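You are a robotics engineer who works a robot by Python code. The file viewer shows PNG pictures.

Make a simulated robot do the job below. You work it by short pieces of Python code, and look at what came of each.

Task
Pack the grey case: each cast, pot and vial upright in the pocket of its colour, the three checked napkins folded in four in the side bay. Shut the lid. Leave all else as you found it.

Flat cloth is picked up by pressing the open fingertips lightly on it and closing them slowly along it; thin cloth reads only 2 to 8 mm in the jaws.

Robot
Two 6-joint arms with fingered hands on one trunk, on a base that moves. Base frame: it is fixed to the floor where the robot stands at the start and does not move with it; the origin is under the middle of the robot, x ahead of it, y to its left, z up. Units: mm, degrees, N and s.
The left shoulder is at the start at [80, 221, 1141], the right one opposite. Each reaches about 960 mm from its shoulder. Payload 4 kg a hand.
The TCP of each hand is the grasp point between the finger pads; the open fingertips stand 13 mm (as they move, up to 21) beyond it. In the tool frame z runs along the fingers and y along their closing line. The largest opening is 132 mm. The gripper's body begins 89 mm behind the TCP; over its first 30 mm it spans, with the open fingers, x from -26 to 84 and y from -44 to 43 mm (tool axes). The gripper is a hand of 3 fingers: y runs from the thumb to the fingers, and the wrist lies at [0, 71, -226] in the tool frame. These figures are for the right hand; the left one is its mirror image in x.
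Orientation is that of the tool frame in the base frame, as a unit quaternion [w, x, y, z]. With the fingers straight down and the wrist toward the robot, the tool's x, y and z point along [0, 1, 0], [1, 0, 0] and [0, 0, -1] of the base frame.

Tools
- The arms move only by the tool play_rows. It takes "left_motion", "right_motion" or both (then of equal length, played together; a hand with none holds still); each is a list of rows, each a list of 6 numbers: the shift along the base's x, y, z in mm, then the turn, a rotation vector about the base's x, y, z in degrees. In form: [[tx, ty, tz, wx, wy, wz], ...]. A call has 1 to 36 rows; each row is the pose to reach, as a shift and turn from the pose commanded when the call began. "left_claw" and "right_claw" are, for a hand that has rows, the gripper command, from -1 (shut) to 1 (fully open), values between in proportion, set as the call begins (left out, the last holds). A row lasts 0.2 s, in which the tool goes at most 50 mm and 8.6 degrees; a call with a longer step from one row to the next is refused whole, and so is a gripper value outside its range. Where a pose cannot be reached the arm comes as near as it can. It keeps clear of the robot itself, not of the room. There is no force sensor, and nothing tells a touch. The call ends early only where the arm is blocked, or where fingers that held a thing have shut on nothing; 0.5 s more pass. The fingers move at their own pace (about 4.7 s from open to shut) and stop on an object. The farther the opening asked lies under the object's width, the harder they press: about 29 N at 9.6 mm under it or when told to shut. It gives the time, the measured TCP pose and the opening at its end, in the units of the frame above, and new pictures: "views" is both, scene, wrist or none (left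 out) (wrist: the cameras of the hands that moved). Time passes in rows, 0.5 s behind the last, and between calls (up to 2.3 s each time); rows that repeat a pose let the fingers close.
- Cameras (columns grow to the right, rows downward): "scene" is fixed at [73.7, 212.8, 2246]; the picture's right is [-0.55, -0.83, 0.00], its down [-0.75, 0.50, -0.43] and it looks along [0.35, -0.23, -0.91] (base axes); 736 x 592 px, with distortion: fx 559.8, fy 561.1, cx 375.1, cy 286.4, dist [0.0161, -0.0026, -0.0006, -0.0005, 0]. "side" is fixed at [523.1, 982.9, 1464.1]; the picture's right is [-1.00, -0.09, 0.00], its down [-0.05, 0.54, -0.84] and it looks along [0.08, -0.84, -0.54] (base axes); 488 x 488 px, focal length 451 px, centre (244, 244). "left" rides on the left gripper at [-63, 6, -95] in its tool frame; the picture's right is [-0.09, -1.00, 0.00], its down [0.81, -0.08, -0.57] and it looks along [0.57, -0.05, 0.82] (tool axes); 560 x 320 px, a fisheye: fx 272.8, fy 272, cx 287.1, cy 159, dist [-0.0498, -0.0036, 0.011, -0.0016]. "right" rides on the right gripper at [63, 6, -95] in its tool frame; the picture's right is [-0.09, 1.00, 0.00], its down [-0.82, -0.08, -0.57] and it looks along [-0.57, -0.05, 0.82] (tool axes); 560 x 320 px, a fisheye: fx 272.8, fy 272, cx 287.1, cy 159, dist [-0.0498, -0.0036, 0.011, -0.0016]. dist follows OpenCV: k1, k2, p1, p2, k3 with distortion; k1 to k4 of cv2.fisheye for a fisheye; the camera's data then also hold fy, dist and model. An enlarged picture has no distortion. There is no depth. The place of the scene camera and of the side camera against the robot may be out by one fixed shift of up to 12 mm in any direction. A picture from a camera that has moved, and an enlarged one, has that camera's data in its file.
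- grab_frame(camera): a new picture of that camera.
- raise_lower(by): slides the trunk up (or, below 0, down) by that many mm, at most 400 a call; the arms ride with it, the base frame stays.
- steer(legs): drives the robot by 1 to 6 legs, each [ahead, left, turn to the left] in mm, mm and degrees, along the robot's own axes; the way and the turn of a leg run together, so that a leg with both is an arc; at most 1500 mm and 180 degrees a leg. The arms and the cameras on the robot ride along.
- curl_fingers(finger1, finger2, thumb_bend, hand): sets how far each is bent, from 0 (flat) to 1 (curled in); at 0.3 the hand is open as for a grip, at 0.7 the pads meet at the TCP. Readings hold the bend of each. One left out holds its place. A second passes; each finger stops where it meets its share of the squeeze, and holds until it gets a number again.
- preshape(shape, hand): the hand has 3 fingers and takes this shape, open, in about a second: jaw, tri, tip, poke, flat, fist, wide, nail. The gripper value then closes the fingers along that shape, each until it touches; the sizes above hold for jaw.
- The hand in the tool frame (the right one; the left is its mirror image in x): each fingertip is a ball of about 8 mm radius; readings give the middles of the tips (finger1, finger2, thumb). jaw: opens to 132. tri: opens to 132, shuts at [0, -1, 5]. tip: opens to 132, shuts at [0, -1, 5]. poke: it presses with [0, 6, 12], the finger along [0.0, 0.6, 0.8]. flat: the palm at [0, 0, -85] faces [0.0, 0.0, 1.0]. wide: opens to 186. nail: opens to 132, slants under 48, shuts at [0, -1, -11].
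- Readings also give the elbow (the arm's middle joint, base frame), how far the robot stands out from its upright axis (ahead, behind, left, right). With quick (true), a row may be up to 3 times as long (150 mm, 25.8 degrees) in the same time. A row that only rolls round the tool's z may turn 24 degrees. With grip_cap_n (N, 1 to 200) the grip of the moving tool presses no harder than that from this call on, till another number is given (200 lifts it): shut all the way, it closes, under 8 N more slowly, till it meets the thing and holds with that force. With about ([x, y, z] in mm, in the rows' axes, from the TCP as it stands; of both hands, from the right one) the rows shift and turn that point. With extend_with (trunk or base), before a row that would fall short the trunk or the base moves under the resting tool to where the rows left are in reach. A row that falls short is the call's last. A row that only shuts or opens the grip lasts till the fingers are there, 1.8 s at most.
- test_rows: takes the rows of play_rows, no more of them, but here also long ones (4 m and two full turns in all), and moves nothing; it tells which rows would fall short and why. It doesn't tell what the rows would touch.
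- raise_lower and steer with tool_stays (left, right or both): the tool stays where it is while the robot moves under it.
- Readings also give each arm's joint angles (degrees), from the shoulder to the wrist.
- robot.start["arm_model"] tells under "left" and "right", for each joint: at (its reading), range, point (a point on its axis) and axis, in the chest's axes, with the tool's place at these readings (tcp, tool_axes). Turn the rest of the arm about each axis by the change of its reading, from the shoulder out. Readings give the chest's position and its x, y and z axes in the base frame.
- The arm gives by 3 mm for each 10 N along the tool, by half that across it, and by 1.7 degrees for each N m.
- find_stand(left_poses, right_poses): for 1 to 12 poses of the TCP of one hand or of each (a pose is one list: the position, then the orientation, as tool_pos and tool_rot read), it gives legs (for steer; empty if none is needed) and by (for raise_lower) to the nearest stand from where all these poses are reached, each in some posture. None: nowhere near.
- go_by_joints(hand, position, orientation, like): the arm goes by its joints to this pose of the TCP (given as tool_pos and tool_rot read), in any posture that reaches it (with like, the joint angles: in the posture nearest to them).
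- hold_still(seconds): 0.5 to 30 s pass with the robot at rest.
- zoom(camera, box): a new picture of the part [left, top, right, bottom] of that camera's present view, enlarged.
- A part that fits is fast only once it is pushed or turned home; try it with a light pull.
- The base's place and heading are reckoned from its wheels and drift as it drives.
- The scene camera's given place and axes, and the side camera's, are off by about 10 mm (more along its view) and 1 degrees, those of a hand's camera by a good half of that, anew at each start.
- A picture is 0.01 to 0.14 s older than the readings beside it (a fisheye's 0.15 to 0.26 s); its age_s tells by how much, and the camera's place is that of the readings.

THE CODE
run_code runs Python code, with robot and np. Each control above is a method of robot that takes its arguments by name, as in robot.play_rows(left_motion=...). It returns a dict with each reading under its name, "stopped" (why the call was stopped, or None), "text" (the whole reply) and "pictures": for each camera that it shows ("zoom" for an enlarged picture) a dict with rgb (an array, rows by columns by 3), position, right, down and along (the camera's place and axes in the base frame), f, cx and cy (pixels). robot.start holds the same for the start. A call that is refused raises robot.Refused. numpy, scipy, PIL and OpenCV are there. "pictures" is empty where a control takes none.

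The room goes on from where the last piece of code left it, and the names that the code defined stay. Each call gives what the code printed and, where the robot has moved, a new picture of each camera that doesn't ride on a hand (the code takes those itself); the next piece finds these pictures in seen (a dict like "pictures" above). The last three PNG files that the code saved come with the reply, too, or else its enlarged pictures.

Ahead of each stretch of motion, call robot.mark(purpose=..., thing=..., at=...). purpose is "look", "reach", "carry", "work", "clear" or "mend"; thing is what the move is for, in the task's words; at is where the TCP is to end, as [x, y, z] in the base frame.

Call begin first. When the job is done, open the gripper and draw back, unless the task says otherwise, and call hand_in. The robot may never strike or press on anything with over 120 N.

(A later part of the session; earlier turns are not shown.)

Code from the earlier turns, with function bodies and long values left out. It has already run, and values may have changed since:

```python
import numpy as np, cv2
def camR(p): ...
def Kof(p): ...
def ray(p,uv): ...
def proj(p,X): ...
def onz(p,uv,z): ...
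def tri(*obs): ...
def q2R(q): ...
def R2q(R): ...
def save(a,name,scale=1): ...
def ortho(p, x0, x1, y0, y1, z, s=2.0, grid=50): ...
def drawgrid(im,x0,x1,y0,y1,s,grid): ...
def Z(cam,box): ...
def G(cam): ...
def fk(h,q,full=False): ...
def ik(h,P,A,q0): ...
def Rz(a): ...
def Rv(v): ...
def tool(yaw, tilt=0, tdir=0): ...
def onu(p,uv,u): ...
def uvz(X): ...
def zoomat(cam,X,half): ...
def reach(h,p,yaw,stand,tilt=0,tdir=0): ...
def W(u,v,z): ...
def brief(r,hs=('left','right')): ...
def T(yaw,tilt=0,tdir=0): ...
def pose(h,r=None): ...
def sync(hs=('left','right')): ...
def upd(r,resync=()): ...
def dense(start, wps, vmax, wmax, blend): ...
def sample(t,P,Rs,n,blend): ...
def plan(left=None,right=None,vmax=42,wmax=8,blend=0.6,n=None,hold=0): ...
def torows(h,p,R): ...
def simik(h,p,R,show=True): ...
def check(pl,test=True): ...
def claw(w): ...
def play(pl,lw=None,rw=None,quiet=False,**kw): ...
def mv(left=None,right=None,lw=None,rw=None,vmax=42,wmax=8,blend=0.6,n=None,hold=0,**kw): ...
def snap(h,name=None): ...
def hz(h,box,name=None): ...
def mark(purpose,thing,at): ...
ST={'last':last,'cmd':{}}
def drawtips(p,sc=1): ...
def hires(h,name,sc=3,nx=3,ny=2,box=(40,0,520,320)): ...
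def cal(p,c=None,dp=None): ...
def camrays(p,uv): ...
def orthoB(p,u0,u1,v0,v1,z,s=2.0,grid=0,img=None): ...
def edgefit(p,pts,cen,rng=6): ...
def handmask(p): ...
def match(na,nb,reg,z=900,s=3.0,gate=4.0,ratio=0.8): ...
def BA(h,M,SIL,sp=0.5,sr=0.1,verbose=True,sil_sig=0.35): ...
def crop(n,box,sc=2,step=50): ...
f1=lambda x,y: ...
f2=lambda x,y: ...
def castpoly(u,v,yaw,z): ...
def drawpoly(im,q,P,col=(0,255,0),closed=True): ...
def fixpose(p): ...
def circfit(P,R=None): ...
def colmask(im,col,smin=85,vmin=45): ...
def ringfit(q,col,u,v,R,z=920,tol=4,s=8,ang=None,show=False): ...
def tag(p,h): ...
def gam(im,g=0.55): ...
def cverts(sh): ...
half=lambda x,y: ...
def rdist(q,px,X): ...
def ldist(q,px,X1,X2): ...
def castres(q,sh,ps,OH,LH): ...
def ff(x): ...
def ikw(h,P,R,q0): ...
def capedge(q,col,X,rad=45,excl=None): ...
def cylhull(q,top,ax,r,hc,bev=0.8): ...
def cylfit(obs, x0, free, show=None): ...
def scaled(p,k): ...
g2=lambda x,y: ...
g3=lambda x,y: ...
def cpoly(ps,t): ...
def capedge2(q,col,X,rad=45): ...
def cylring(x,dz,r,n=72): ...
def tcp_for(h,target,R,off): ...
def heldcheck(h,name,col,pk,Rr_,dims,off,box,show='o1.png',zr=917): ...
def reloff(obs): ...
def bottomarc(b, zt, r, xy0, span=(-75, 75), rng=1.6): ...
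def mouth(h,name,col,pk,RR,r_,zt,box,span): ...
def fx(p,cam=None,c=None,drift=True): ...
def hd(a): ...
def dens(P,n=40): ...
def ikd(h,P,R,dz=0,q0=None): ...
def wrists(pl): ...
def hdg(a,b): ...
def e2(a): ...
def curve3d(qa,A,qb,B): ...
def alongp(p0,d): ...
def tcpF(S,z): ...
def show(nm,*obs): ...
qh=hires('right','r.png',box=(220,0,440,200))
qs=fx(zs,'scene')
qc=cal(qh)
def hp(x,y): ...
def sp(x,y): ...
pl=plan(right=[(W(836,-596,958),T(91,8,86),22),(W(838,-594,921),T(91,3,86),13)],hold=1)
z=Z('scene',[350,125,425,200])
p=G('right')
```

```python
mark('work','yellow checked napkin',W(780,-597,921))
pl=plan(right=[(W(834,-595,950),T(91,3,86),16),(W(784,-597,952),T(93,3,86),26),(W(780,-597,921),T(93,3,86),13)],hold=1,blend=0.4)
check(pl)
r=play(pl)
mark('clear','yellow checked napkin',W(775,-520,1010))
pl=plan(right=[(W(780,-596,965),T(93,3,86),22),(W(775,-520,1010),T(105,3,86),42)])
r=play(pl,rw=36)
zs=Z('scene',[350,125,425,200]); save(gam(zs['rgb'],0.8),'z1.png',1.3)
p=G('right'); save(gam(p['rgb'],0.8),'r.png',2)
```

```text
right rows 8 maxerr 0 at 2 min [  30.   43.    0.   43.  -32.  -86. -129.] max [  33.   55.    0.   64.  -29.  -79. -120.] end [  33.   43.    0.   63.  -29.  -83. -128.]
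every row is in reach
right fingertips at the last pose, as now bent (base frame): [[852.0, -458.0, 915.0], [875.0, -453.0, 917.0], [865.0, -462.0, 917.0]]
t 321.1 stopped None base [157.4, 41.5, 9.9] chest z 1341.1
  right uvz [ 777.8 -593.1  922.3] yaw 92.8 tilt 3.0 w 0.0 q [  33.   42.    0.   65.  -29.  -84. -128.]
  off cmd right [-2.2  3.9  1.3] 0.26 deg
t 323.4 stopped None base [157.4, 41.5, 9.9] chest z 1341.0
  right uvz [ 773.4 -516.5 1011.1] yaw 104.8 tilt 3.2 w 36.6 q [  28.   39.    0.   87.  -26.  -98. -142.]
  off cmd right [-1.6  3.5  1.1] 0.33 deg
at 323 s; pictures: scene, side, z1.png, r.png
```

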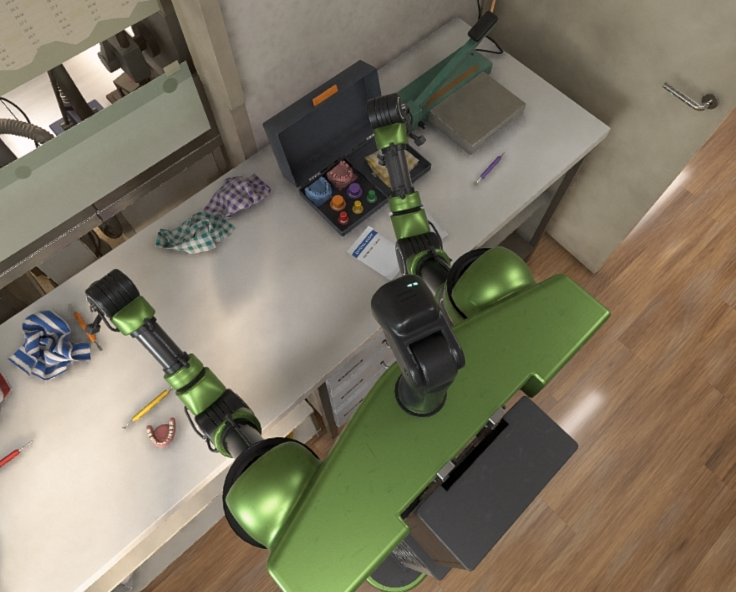

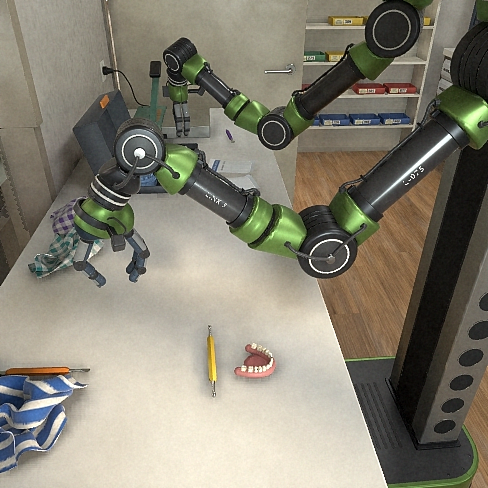

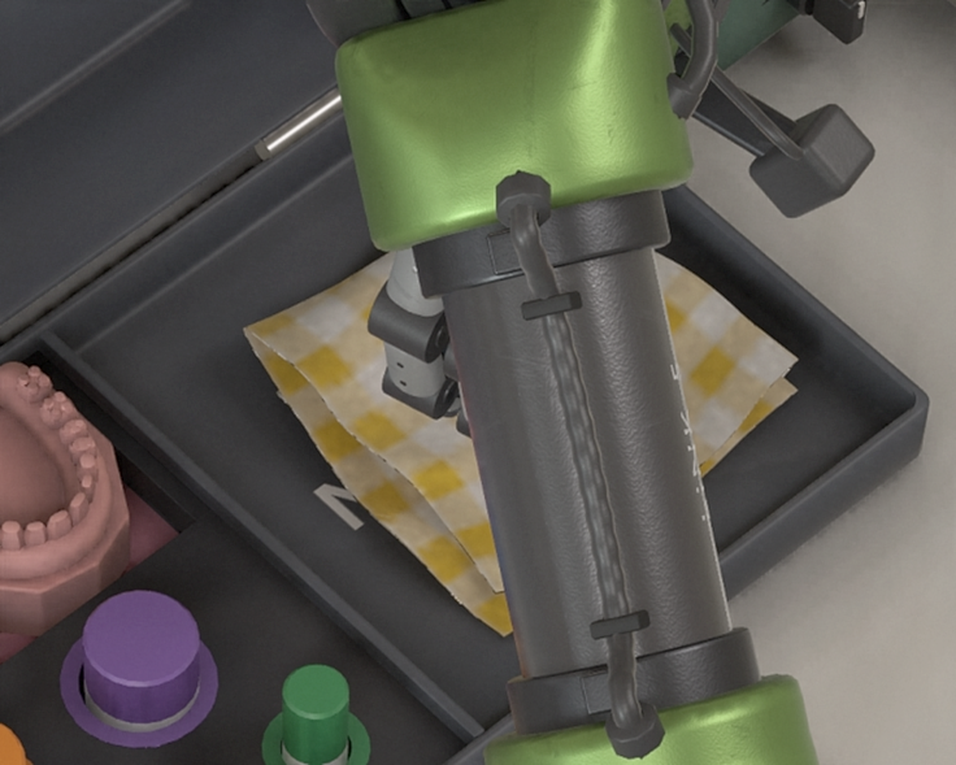

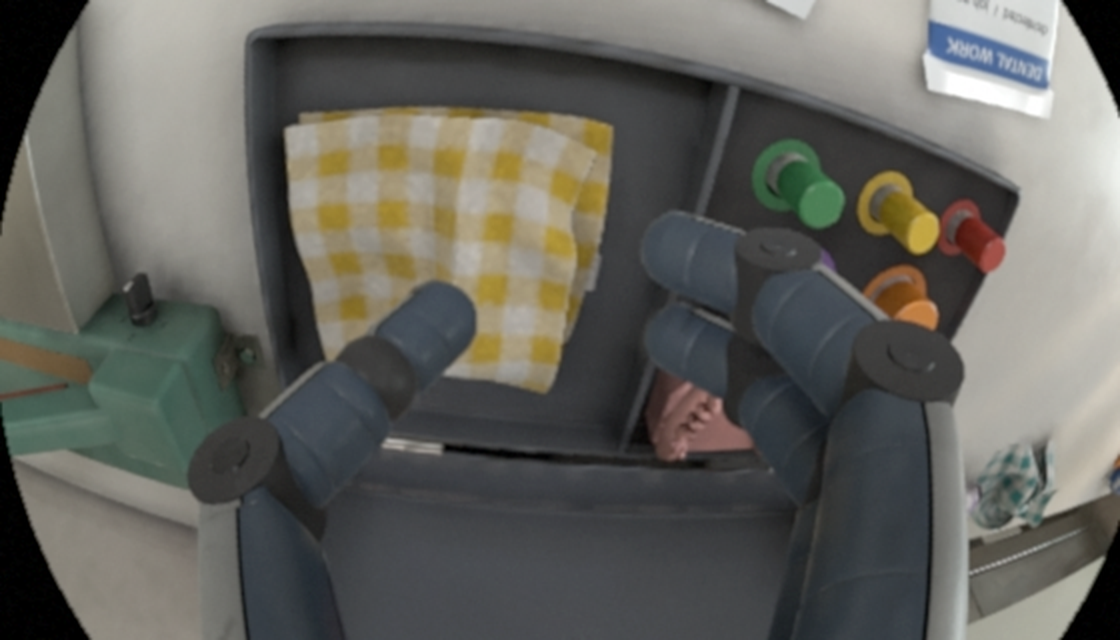

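```python
zt=Z('scene',[150,195,245,271]); save(gam(zt['rgb'],0.8),'z1.png',1.5)
zd=Z('side',[20,190,120,290]); save(gam(zd['rgb'],0.8),'z2.png',2)
p=G('left'); save(gam(p['rgb'],0.8),'l.png',2)
```

```text
at 323 s; pictures: z1.png, z2.png, l.png
```

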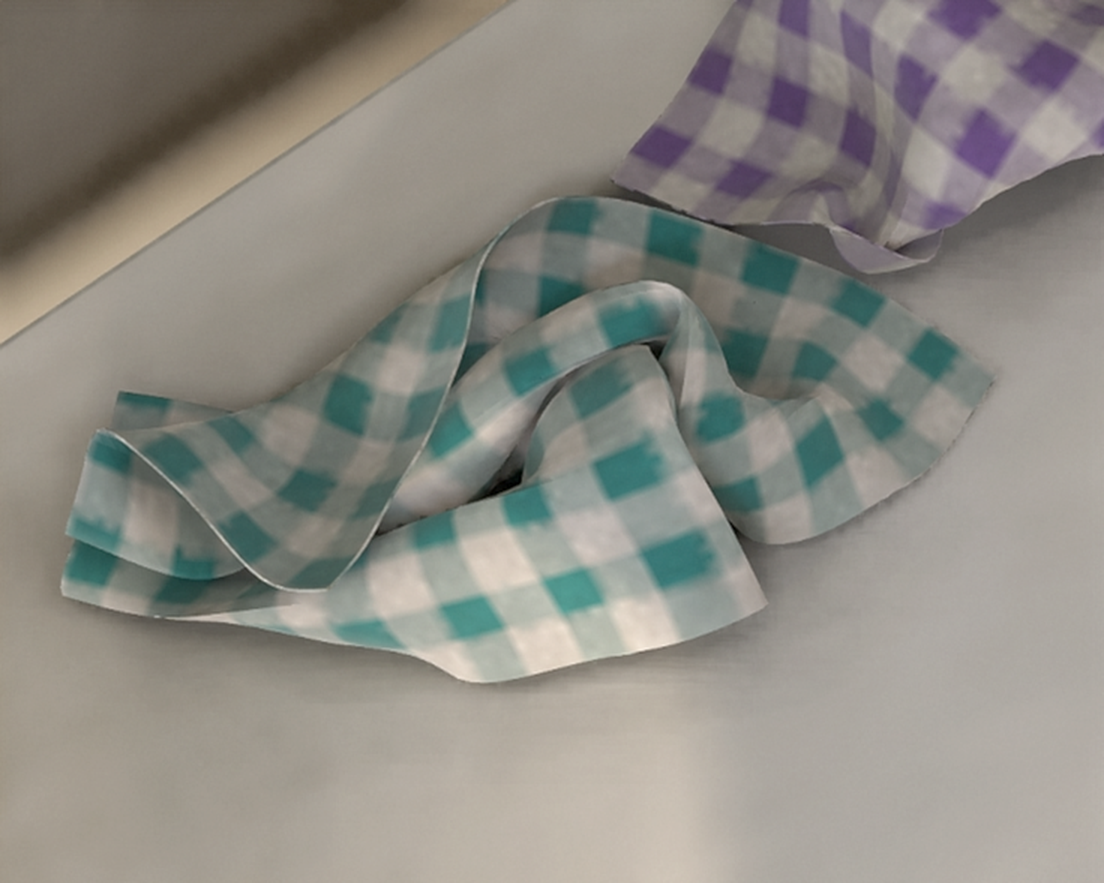

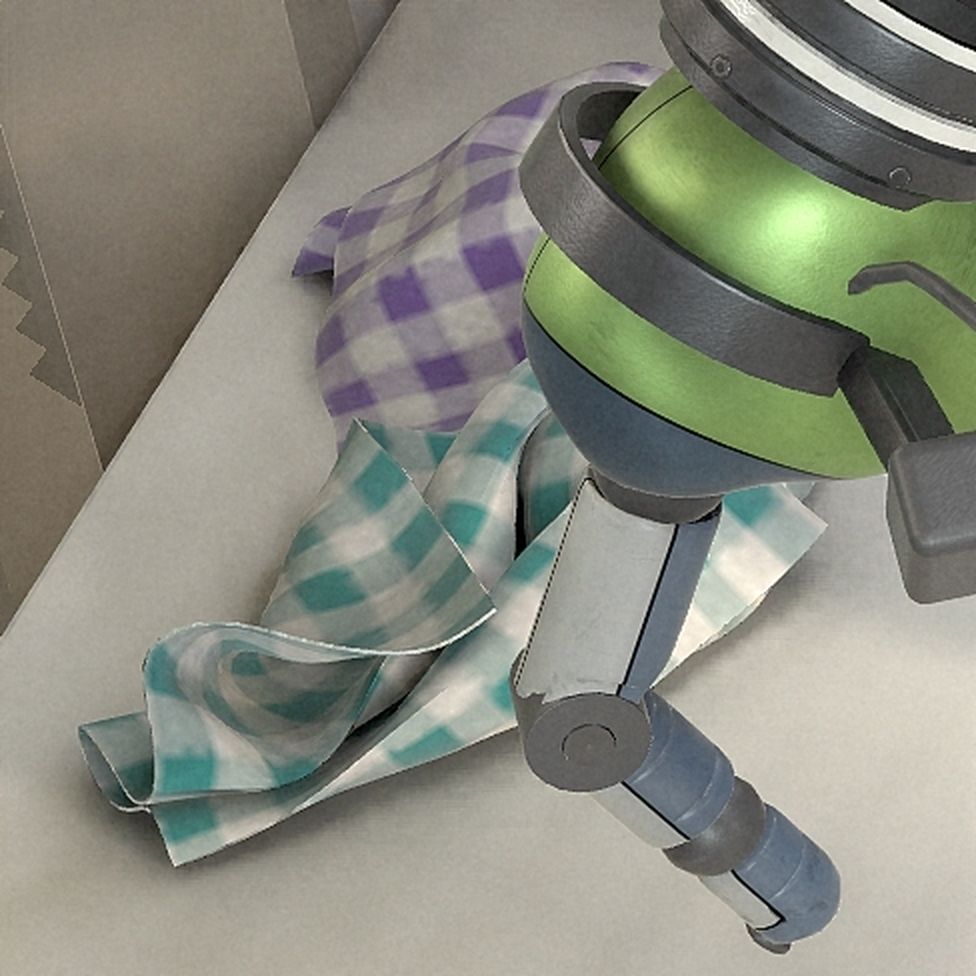

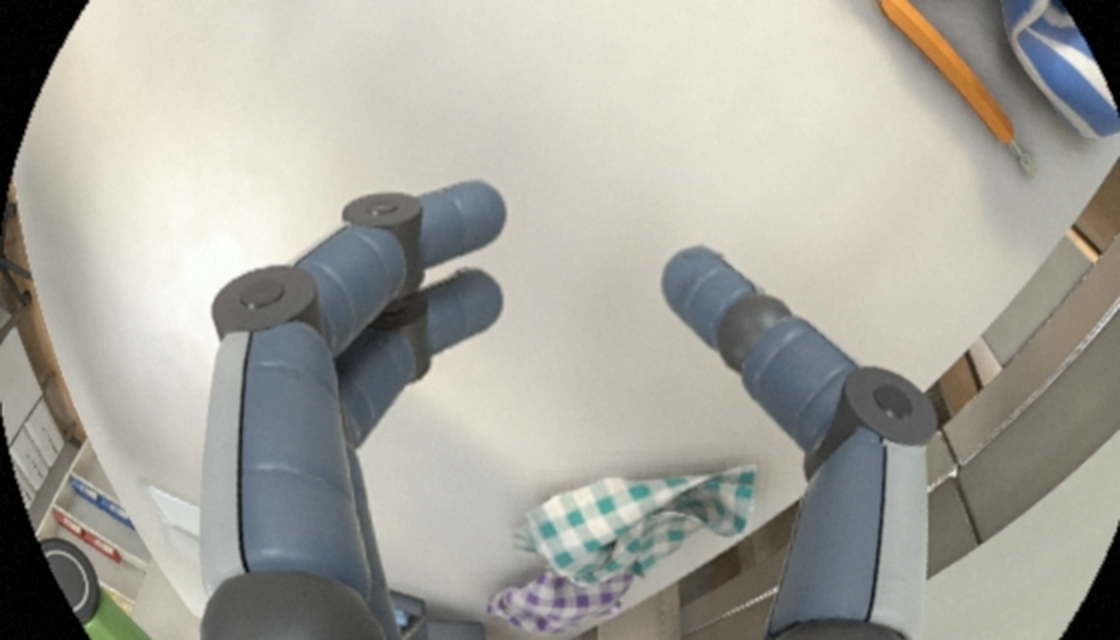

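```python
qs=fx(zt,'scene'); qd=fx(zd,'side')
def s_(x,y): return (x/1.5,y/1.5)
def d_(x,y): return (x/2,y/2)
for nm,a,b in [('T1',(766,605),(826,525)),('T4',(62,595),(177,865)),('T3',(67,533),(148,803)),('overhang',(330,588),(495,611)),('sq',(680,565),(765,510))]:
    X=tri((qs,s_(*a)),(qd,d_(*b))); print(nm,uvz(X[0]),np.round(X[1],1))
for nm,a,zz in [('T2',(993,378),902),('E1',(920,475),902),('E2',(760,543),902),('fold',(470,680),912),('fold2',(160,618),905),('F',(650,345),935),('G',(600,198),920)]:
    print(nm,uvz(onz(qs,s_(*a),zz)))
o=orthoB(qs,900,1110,-110,150,912,s=4.0,grid=20)
save(gam(o,0.8),'o.png',1)
zl=robot.zoom(camera='left',box=[240,220,390,320])['pictures']['zoom']; save(gam(zl['rgb'],0.8),'zl.png',1.8)
```

```text
T1 [934.1 -12.7 908.8] [0.2 0.2]
T4 [1051.5  105.   902.6] [0. 0.]
T3 [1057.9   95.5  912.4] [0.2 0.2]
overhang [988.2  61.6 936. ] [0.1 0.1]
sq [946.1  -2.2 921.3] [1.7 1.7]
T2 [951.5 -90.1 902. ]
E1 [941.8 -61.3 902. ]
E2 [952.5 -22.6 902. ]
fold [962.1  49.6 912. ]
fold2 [1029.2   92.   905. ]
F [992.  -30.2 935. ]
G [1043.5  -48.2  920. ]
at 323 s; pictures: o.png, zl.png
```

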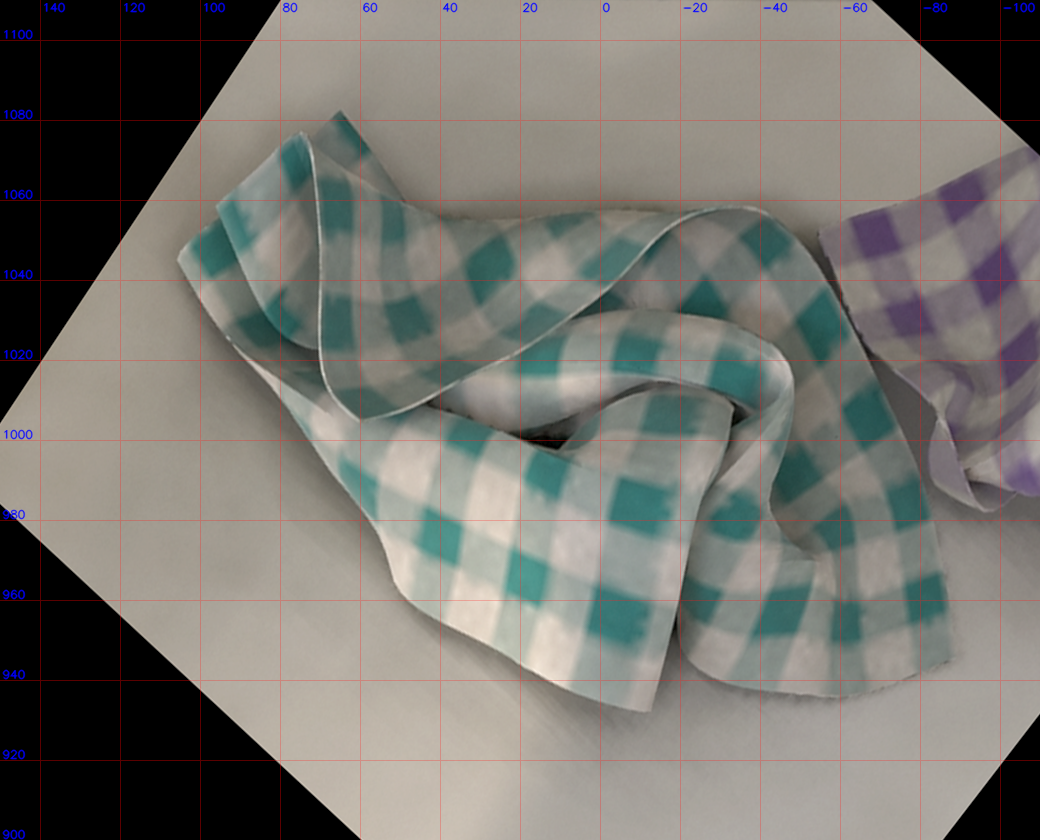

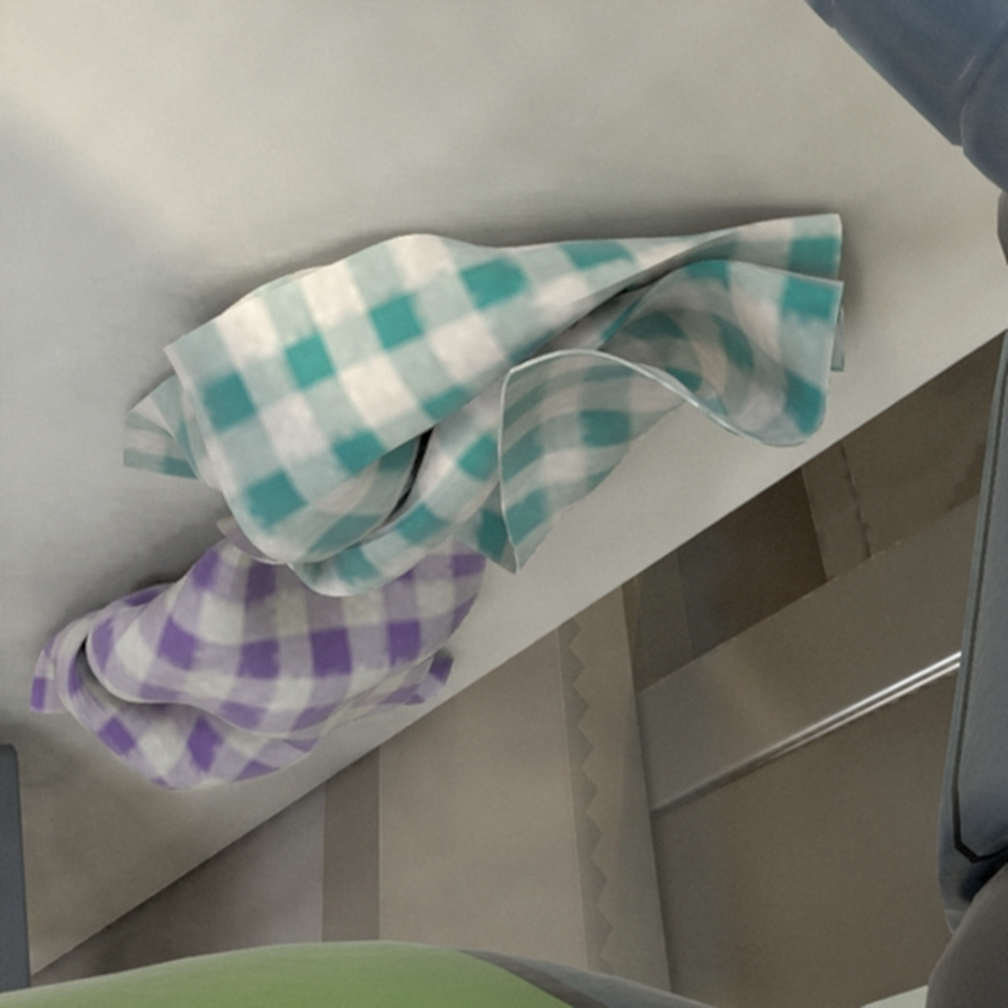

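```python
def TT(psi,side,toward):
    # side: lean of fingertips toward heading psi+90 (deg); toward: lean toward psi
    v=side*e2(psi+90)+toward*e2(psi)
    return T(psi,np.hypot(*v[:2]),np.degrees(np.arctan2(v[1],v[0])))
print(e2(90))
for psi in (-115,-125,-135):
  for side in (6,9,12,15):
    for dz in (0,-40):
        R=TT(psi,side,5); P=W(961,13,915)
        wr=uvz(P+R@np.array([0,71,-226.]))
        d=np.linalg.norm(wr-np.array([240,236,1341+dz]))
        print(psi,side,dz,np.round(wr),round(d), end=' | ')
    print()
print(ikd('left',W(961,13,915),TT(-125,12,5),-40))
```

```text
[0. 1.]
-115 6 0 [ 918.  -23. 1145.] 752 | -115 6 -40 [ 918.  -23. 1145.] 742 | 
-115 9 0 [ 907.  -18. 1144.] 741 | -115 9 -40 [ 907.  -18. 1144.] 731 | 
-115 12 0 [ 896.  -13. 1141.] 730 | -115 12 -40 [ 896.  -13. 1141.] 720 | 
-115 15 0 [ 886.   -8. 1139.] 719 | -115 15 -40 [ 886.   -8. 1139.] 709 | 
-125 6 0 [ 912.  -15. 1145.] 744 | -125 6 -40 [ 912.  -15. 1145.] 734 | 
-125 9 0 [ 902.   -8. 1144.] 733 | -125 9 -40 [ 902.   -8. 1144.] 723 | 
-125 12 0 [ 893.   -2. 1141.] 723 | -125 12 -40 [ 893.   -2. 1141.] 713 | 
-125 15 0 [ 883.    5. 1139.] 713 | -125 15 -40 [ 883.    5. 1139.] 702 | 
-135 6 0 [ 908.   -6. 1145.] 737 | -135 6 -40 [ 908.   -6. 1145.] 727 | 
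-135 9 0 [ 900.    2. 1144.] 727 | -135 9 -40 [ 900.    2. 1144.] 717 | 
-135 12 0 [ 891.   10. 1141.] 717 | -135 12 -40 [ 891.   10. 1141.] 707 | 
-135 15 0 [ 883.   19. 1139.] 708 | -135 15 -40 [ 883.   19. 1139.] 698 | 
(array([-20.8,  61. ,   0. ,  33.5, -31.9, -76. , -97.7]), 4.597234013031171e-13)
at 323 s; pictures: none, as the robot has not moved
```

```python
RL=TT(-123,12,5)
pl=plan(left=[(W(900,130,1020),TT(-140,6,4)),(W(950,18,1010),RL)],right=[(W(780,-350,1030),T(108,5,20)),(W(810,-160,1040),T(112,8,10))])
check(pl); print(wrists(pl))
```

```text
left rows 9 maxerr 0 at 7 min [ -21.   37.    0.   47.  -32.  -92. -157.] max [  -2.   59.    0.   90.  -12.  -87. -102.] end [ -21.   59.    0.   47.  -32.  -87. -102.]
right rows 9 maxerr 0 at 6 min [ -11.   31.    0.   91.  -43. -111. -140.] max [  24.   37.    0.  104.  -28.  -99. -122.] end [ -11.   34.    0.  100.  -43. -111. -122.]
every row is in reach
left fingertips at the last pose, as now bent (base frame): [[914.0, 154.0, 1004.0], [935.0, 145.0, 1009.0], [946.0, 198.0, 1003.0]]
right fingertips at the last pose, as now bent (base frame): [[800.0, -7.0, 1033.0], [820.0, 6.0, 1036.0], [837.0, -46.0, 1038.0]]
[645. 576. 509. 443. 380. 319. 261. 208. 166.]
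at 323 s; pictures: scene, side
```

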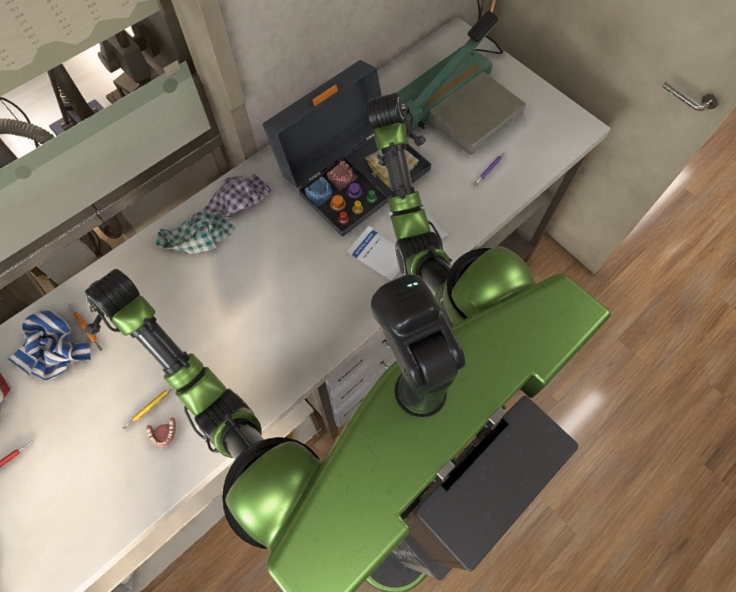

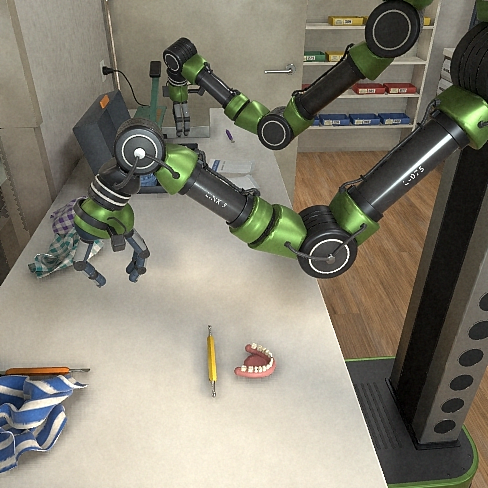

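```python
mark('reach','teal checked napkin',W(950,18,970))
pl=plan(left=[(W(900,130,1020),TT(-140,6,4)),(W(950,18,1010),RL)],right=[(W(785,-380,1030),T(108,5,20)),(W(825,-215,1040),T(112,8,10))])
r=play(pl,lw=36,rw=38)
r=robot.raise_lower(by=-40); upd(r,resync=('left','right')); brief(r)
ql=hires('left','l0.png',box=(120,60,440,320))
save(gam(ql['rgb'][180:960,360:1320],0.8),'l1.png',1.1)
pr=G('right'); save(gam(pr['rgb'],0.8),'r.png',2)
```

```text
t 326.3 stopped None base [157.4, 41.5, 9.9] chest z 1341.0
  left uvz [ 949.8   19.6 1009. ] yaw -123.5 tilt 13.2 w 35.4 q [ -21.   58.    0.   49.  -32.  -87. -102.]
  right uvz [ 823.3 -211.6 1041.1] yaw 111.8 tilt 8.0 w 38.7 q [  -5.   35.    0.  100.  -40. -108. -125.]
  off cmd left [-0.2  1.6 -1. ] 0.23 deg
  off cmd right [-1.7  3.4  1.1] 0.10 deg
t 327.6 stopped None base [157.4, 41.5, 9.9] chest z 1301.2
  left uvz [950.4  19.7 969.5] yaw -123.5 tilt 13.3 w 35.4 q [ -21.   58.    0.   48.  -32.  -87. -102.]
  right uvz [ 822.9 -211.3 1001.8] yaw 111.8 tilt 8.2 w 38.7 q [  -5.   35.    0.  100.  -40. -108. -125.]
at 328 s; pictures: scene, side, l1.png, r.png
```

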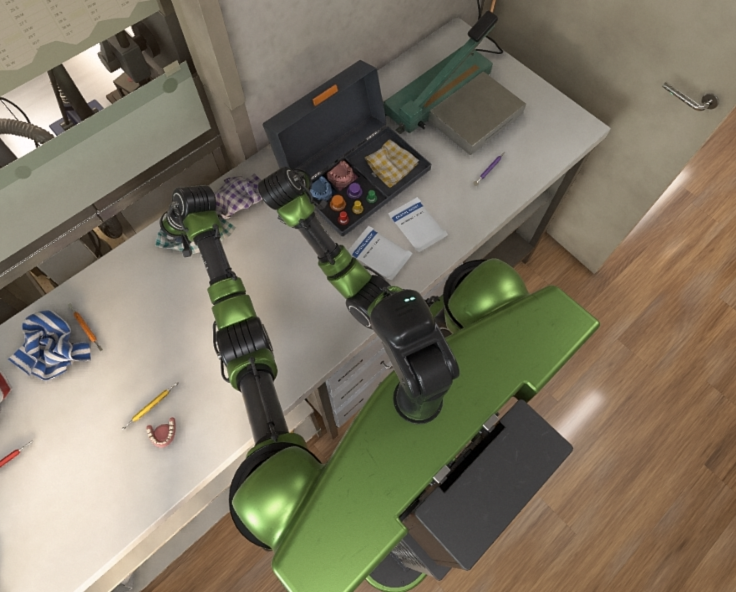

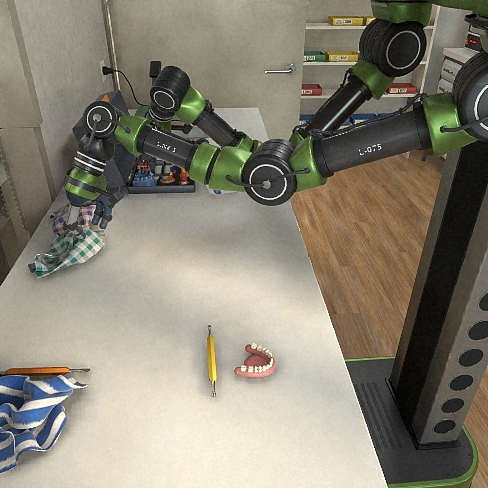

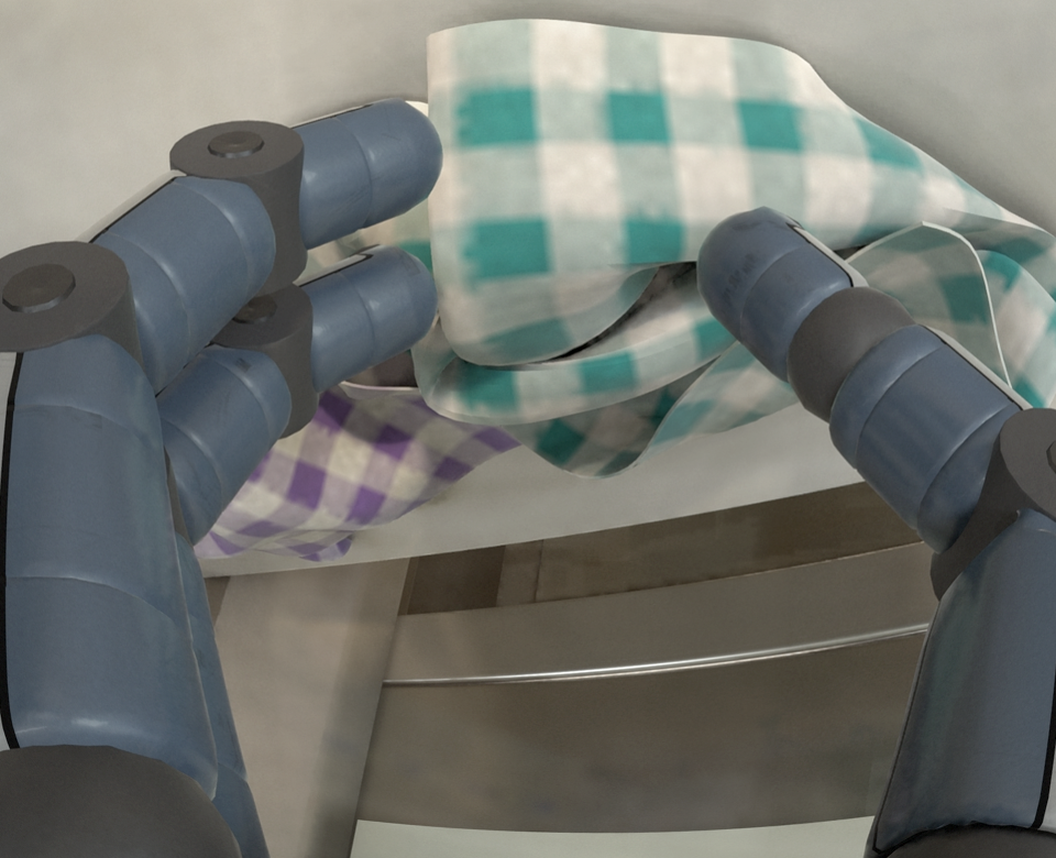

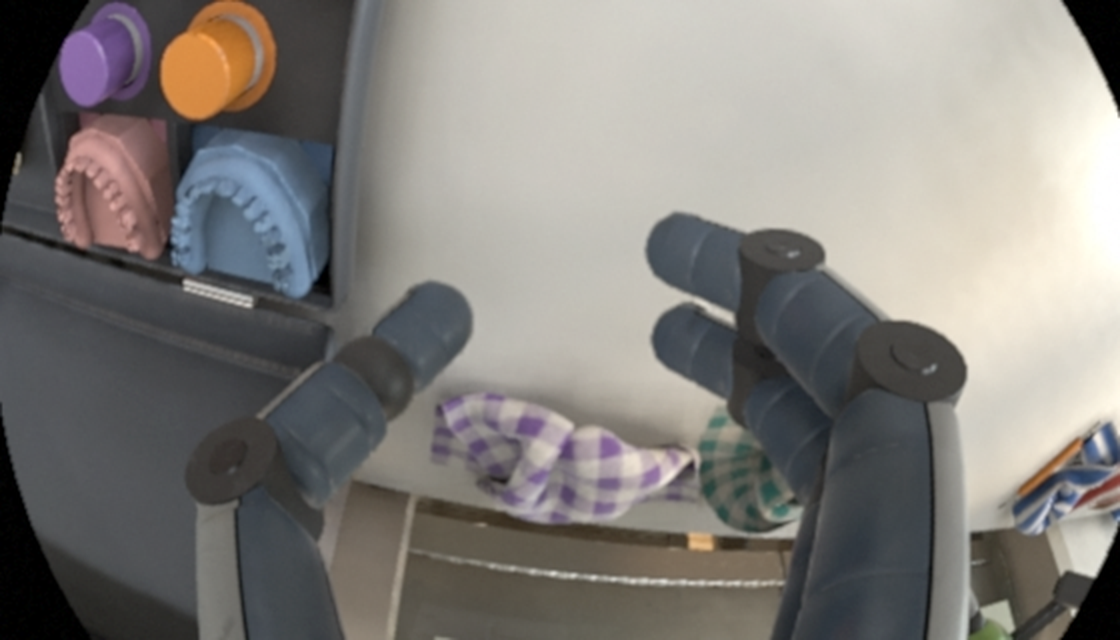

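```python
qlc=cal(ql)
def l_(x,y): return (x/1.1+360,y/1.1+180)
for nm,a,b in [('T1',(766,605),(428,35)),('sq11',(680,565),(495,118)),('sq21',(572,590),(637,117)),('sq31',(470,618),(783,124)),('sq12',(630,465),(505,248)),('sq22',(528,503),(652,240)),('fold',(470,680),(800,57)),('sq41',(365,633),(893,150))]:
    X=tri((qs,s_(*a)),(qlc,l_(*b))); print(nm,uvz(X[0]),np.round(X[1],1))
zr=robot.zoom(camera='right',box=[300,180,420,280])['pictures']['zoom']; save(gam(zr['rgb'],0.7),'zr.png',1.5)
zd2=Z('side',[20,190,120,290]); save(gam(zd2['rgb'],0.8),'z2.png',2)
P=W(960,15,914.5)
for t in ST['last']['left_fingertips']: print(uvz(P+RL@np.array(t)))
```

```text
T1 [937.5 -13.2 901.3] [1. 1.]
sq11 [952.9  -3.7 914.3] [0.3 0.3]
sq21 [971.2  17.4 902.3] [0.6 0.6]
sq31 [1065.3   27.2  776.4] [3. 3.]
sq12 [970.6  -8.2 932.2] [0. 0.]
sq22 [987.1  13.7 920.4] [0.9 0.9]
fold [949.2  53.7 934.3] [2.1 2.1]
sq41 [965.   64.2 946.1] [1.1 1.1]
[936.3  -1.3 909. ]
[956.  -13.7 914.7]
[975.3  36.  908.6]
at 328 s; pictures: zr.png, z2.png
```

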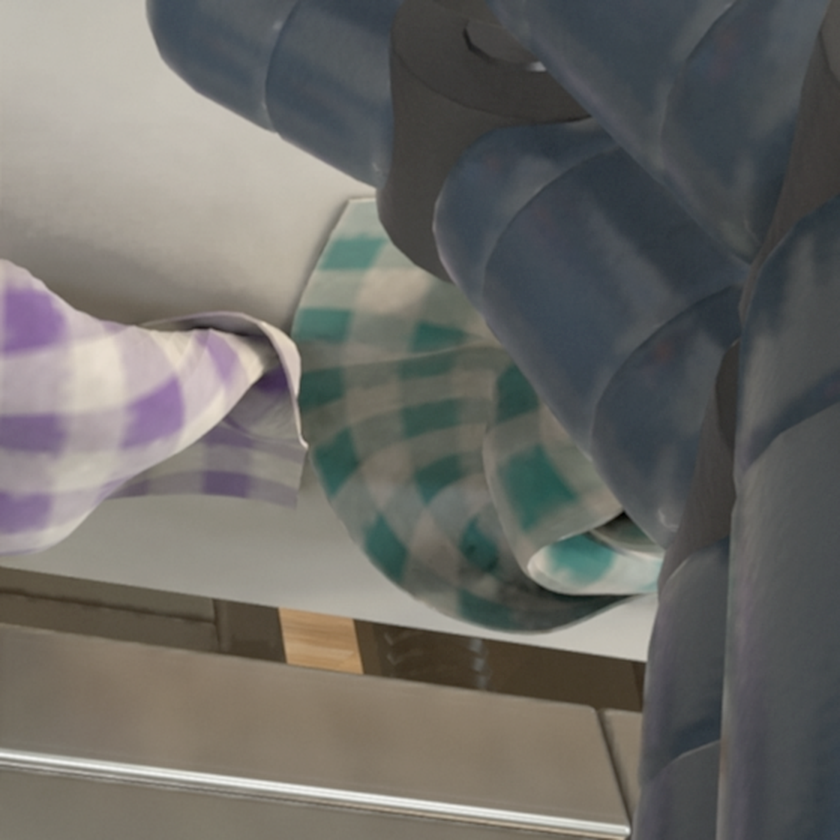

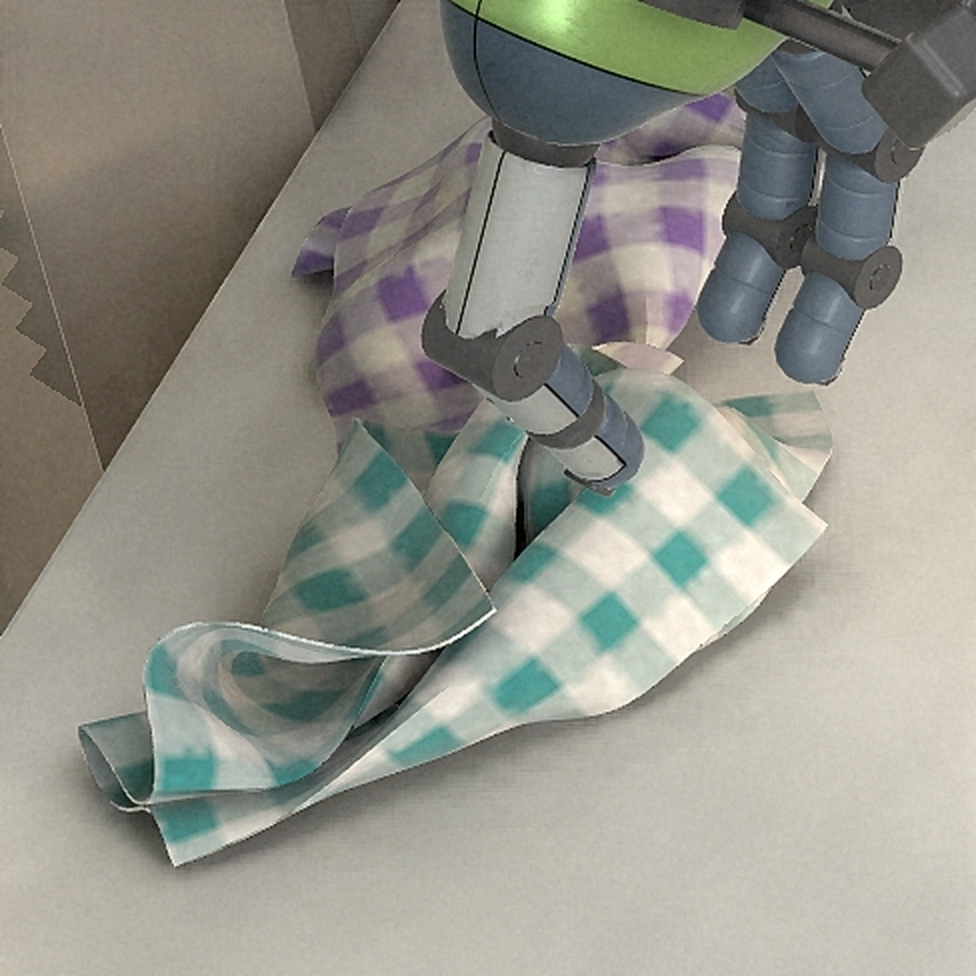

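```python
qd2=fx(zd2,'side')
for nm,a,b,c in [('T1',(826,525),(428,35),(766,605)),('sq11',(748,495),(495,118),(680,565)),('sq21',(680,557),(637,117),(572,590)),('sq31',(608,622),(783,124),(470,618)),('sq41',(525,683),(893,150),(365,633)),('sq12',(670,420),(505,248),(630,465)),('fold',(625,708),(800,57),(470,680))]:
    X=tri((qd2,d_(*a)),(qlc,l_(*b))); Y=tri((qd2,d_(*a)),(qs,s_(*c))); print(nm,uvz(X[0]),np.round(X[1],1),uvz(Y[0]),np.round(Y[1],1))
for a in [(720,640),(770,595),(800,503),(832,440),(815,392)]: print(a,uvz(onz(qd2,d_(*a),902)))
```

```text
T1 [932.7  -7.  912.4] [0.1 0.1] [934.1 -12.7 908.8] [0.2 0.2]
sq11 [946.6   2.3 927.3] [0. 0.] [947.3  -2.2 924.1] [0.8 0.8]
sq21 [957.9  24.2 924.5] [0.2 0.2] [959.4  19.7 921.8] [0.1 0.1]
sq31 [969.4  47.4 922.7] [0.1 0.1] [971.6  40.8 918.4] [0.2 0.2]
sq41 [984.3  65.2 919.1] [0. 0.] [986.1  60.5 916.1] [0.1 0.1]
sq12 [960.9  -0.2 946.5] [0.6 0.6] [963.3  -6.4 943.2] [0. 0.]
fold [968.2  53.3 903.4] [0.1 0.1] [969.9  48.3 899.9] [0. 0.]
(720, 640) [952.9  24.9 902. ]
(770, 595) [945.    6.4 902. ]
(800, 503) [945.6 -34.6 902. ]
(832, 440) [943.2 -64.1 902. ]
(815, 392) [951.7 -88.3 902. ]
at 328 s; pictures: none, as the robot has not moved
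```

```python
RL=TT(-120,12,5)
mark('reach','teal checked napkin',W(964,20,914))
pl=plan(left=[(W(965,21,950),RL,15),(W(964,20,914),RL,10)])
check(pl)
r=play(pl)
ql=hires('left','l0.png',box=(120,40,440,300))
save(gam(ql['rgb'][120:900,360:1320],0.8),'l1.png',1.1)
zd2=Z('side',[20,190,120,290]); save(gam(zd2['rgb'],0.8),'z2.png',2)
```

```text
left rows 6 maxerr 0 at 3 min [-21.  61.   0.  30. -33. -84. -99.] max [-21.  63.   0.  42. -32. -77. -92.] end [-21.  63.   0.  30. -33. -77. -92.]
every row is in reach
left fingertips at the last pose, as now bent (base frame): [[928.0, 155.0, 908.0], [950.0, 147.0, 913.0], [958.0, 201.0, 907.0]]
t 329.3 stopped None base [157.4, 41.5, 9.9] chest z 1301.4
  left uvz [965.6  20.3 917.6] yaw -120.4 tilt 13.0 w 35.5 q [-21.  63.   0.  30. -34. -77. -92.]
  off cmd left [1.6 0.3 3.6] 0.25 deg
at 329 s; pictures: scene, side, l1.png, z2.png
```

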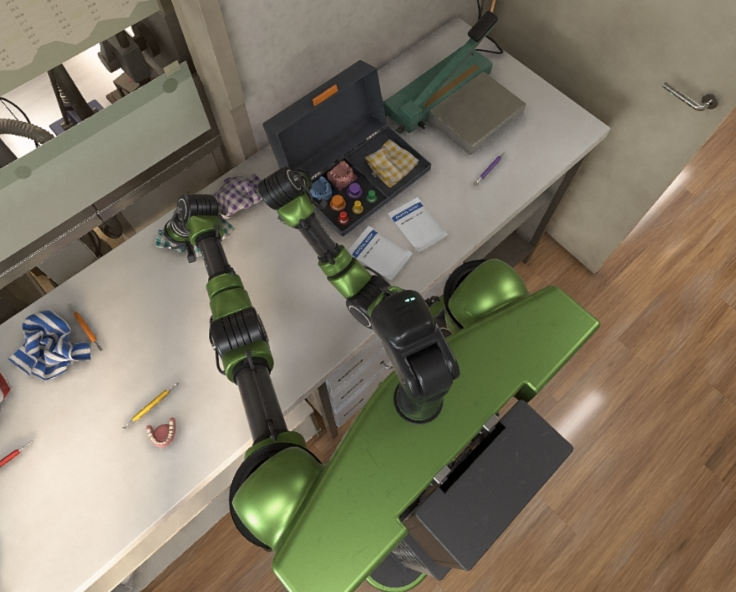

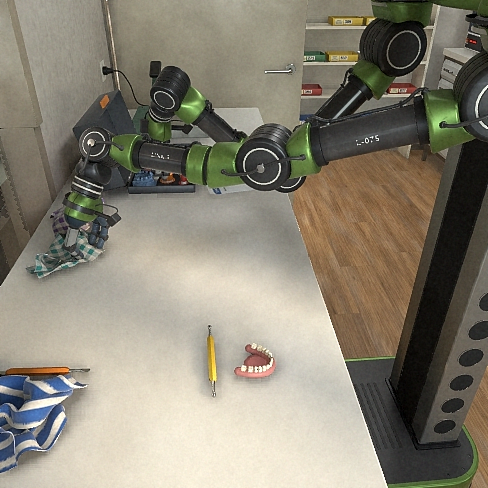

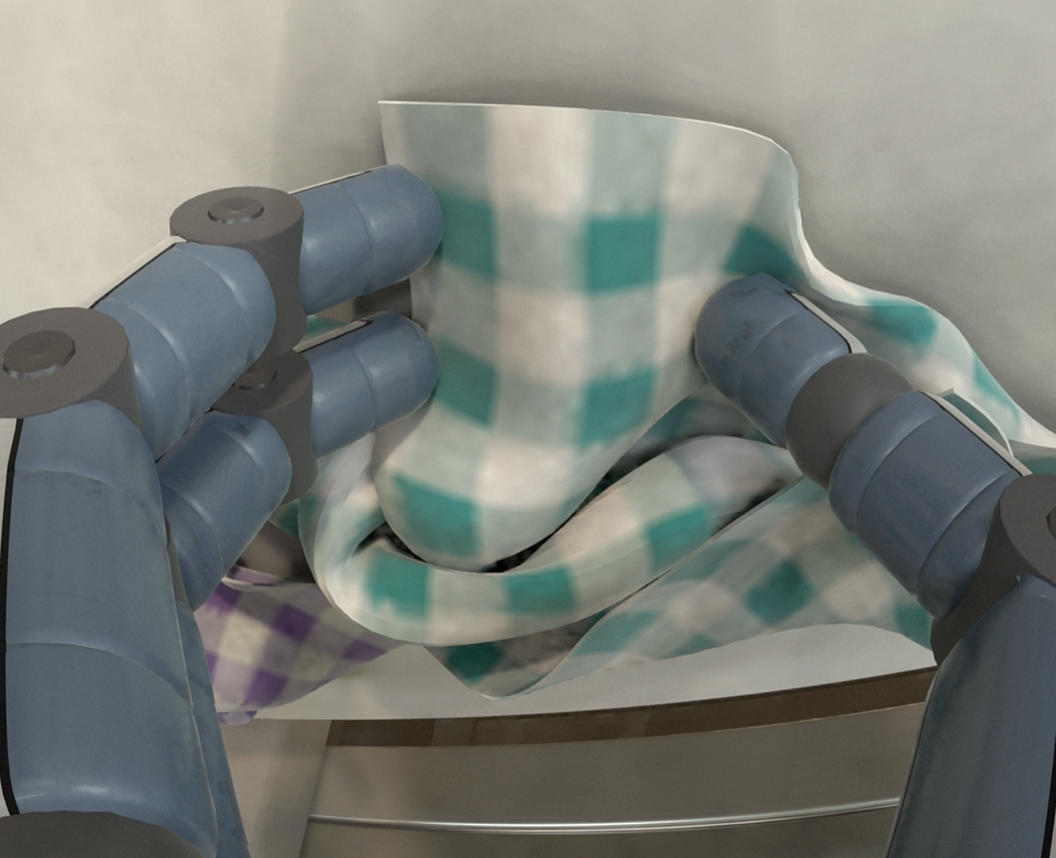

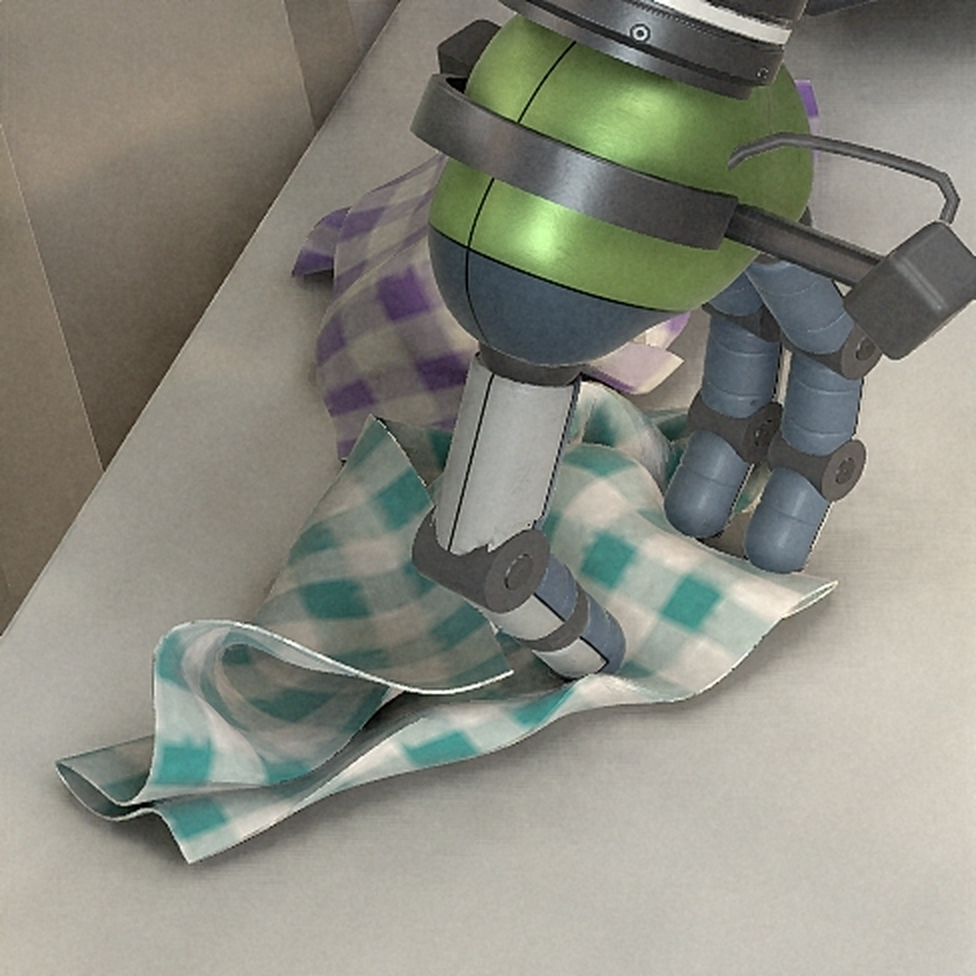

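```python
r=mv(left=[(W(964,20,915.5),RL)],lw=0,n=1,hold=5,grip_cap_n=7)
print(r['left_fingertips'])
ql=hires('left','l0.png',box=(120,40,440,300))
save(gam(ql['rgb'][120:900,360:1320],0.8),'l1.png',1.1)
zd2=Z('side',[20,190,120,290]); save(gam(zd2['rgb'],0.8),'z2.png',2)
```

```text
t 331.0 stopped None base [157.4, 41.5, 9.9] chest z 1301.3
  left uvz [964.7  19.  918.5] yaw -120.3 tilt 13.2 w 0.0 q [-21.  63.   0.  31. -33. -78. -93.]
  off cmd left [ 0.7 -1.   3. ] 0.37 deg
[[-11.7, 10.0, 6.1], [12.1, 8.1, 7.3], [-0.4, -12.3, 6.0]]
at 331 s; pictures: scene, side, l1.png, z2.png
```

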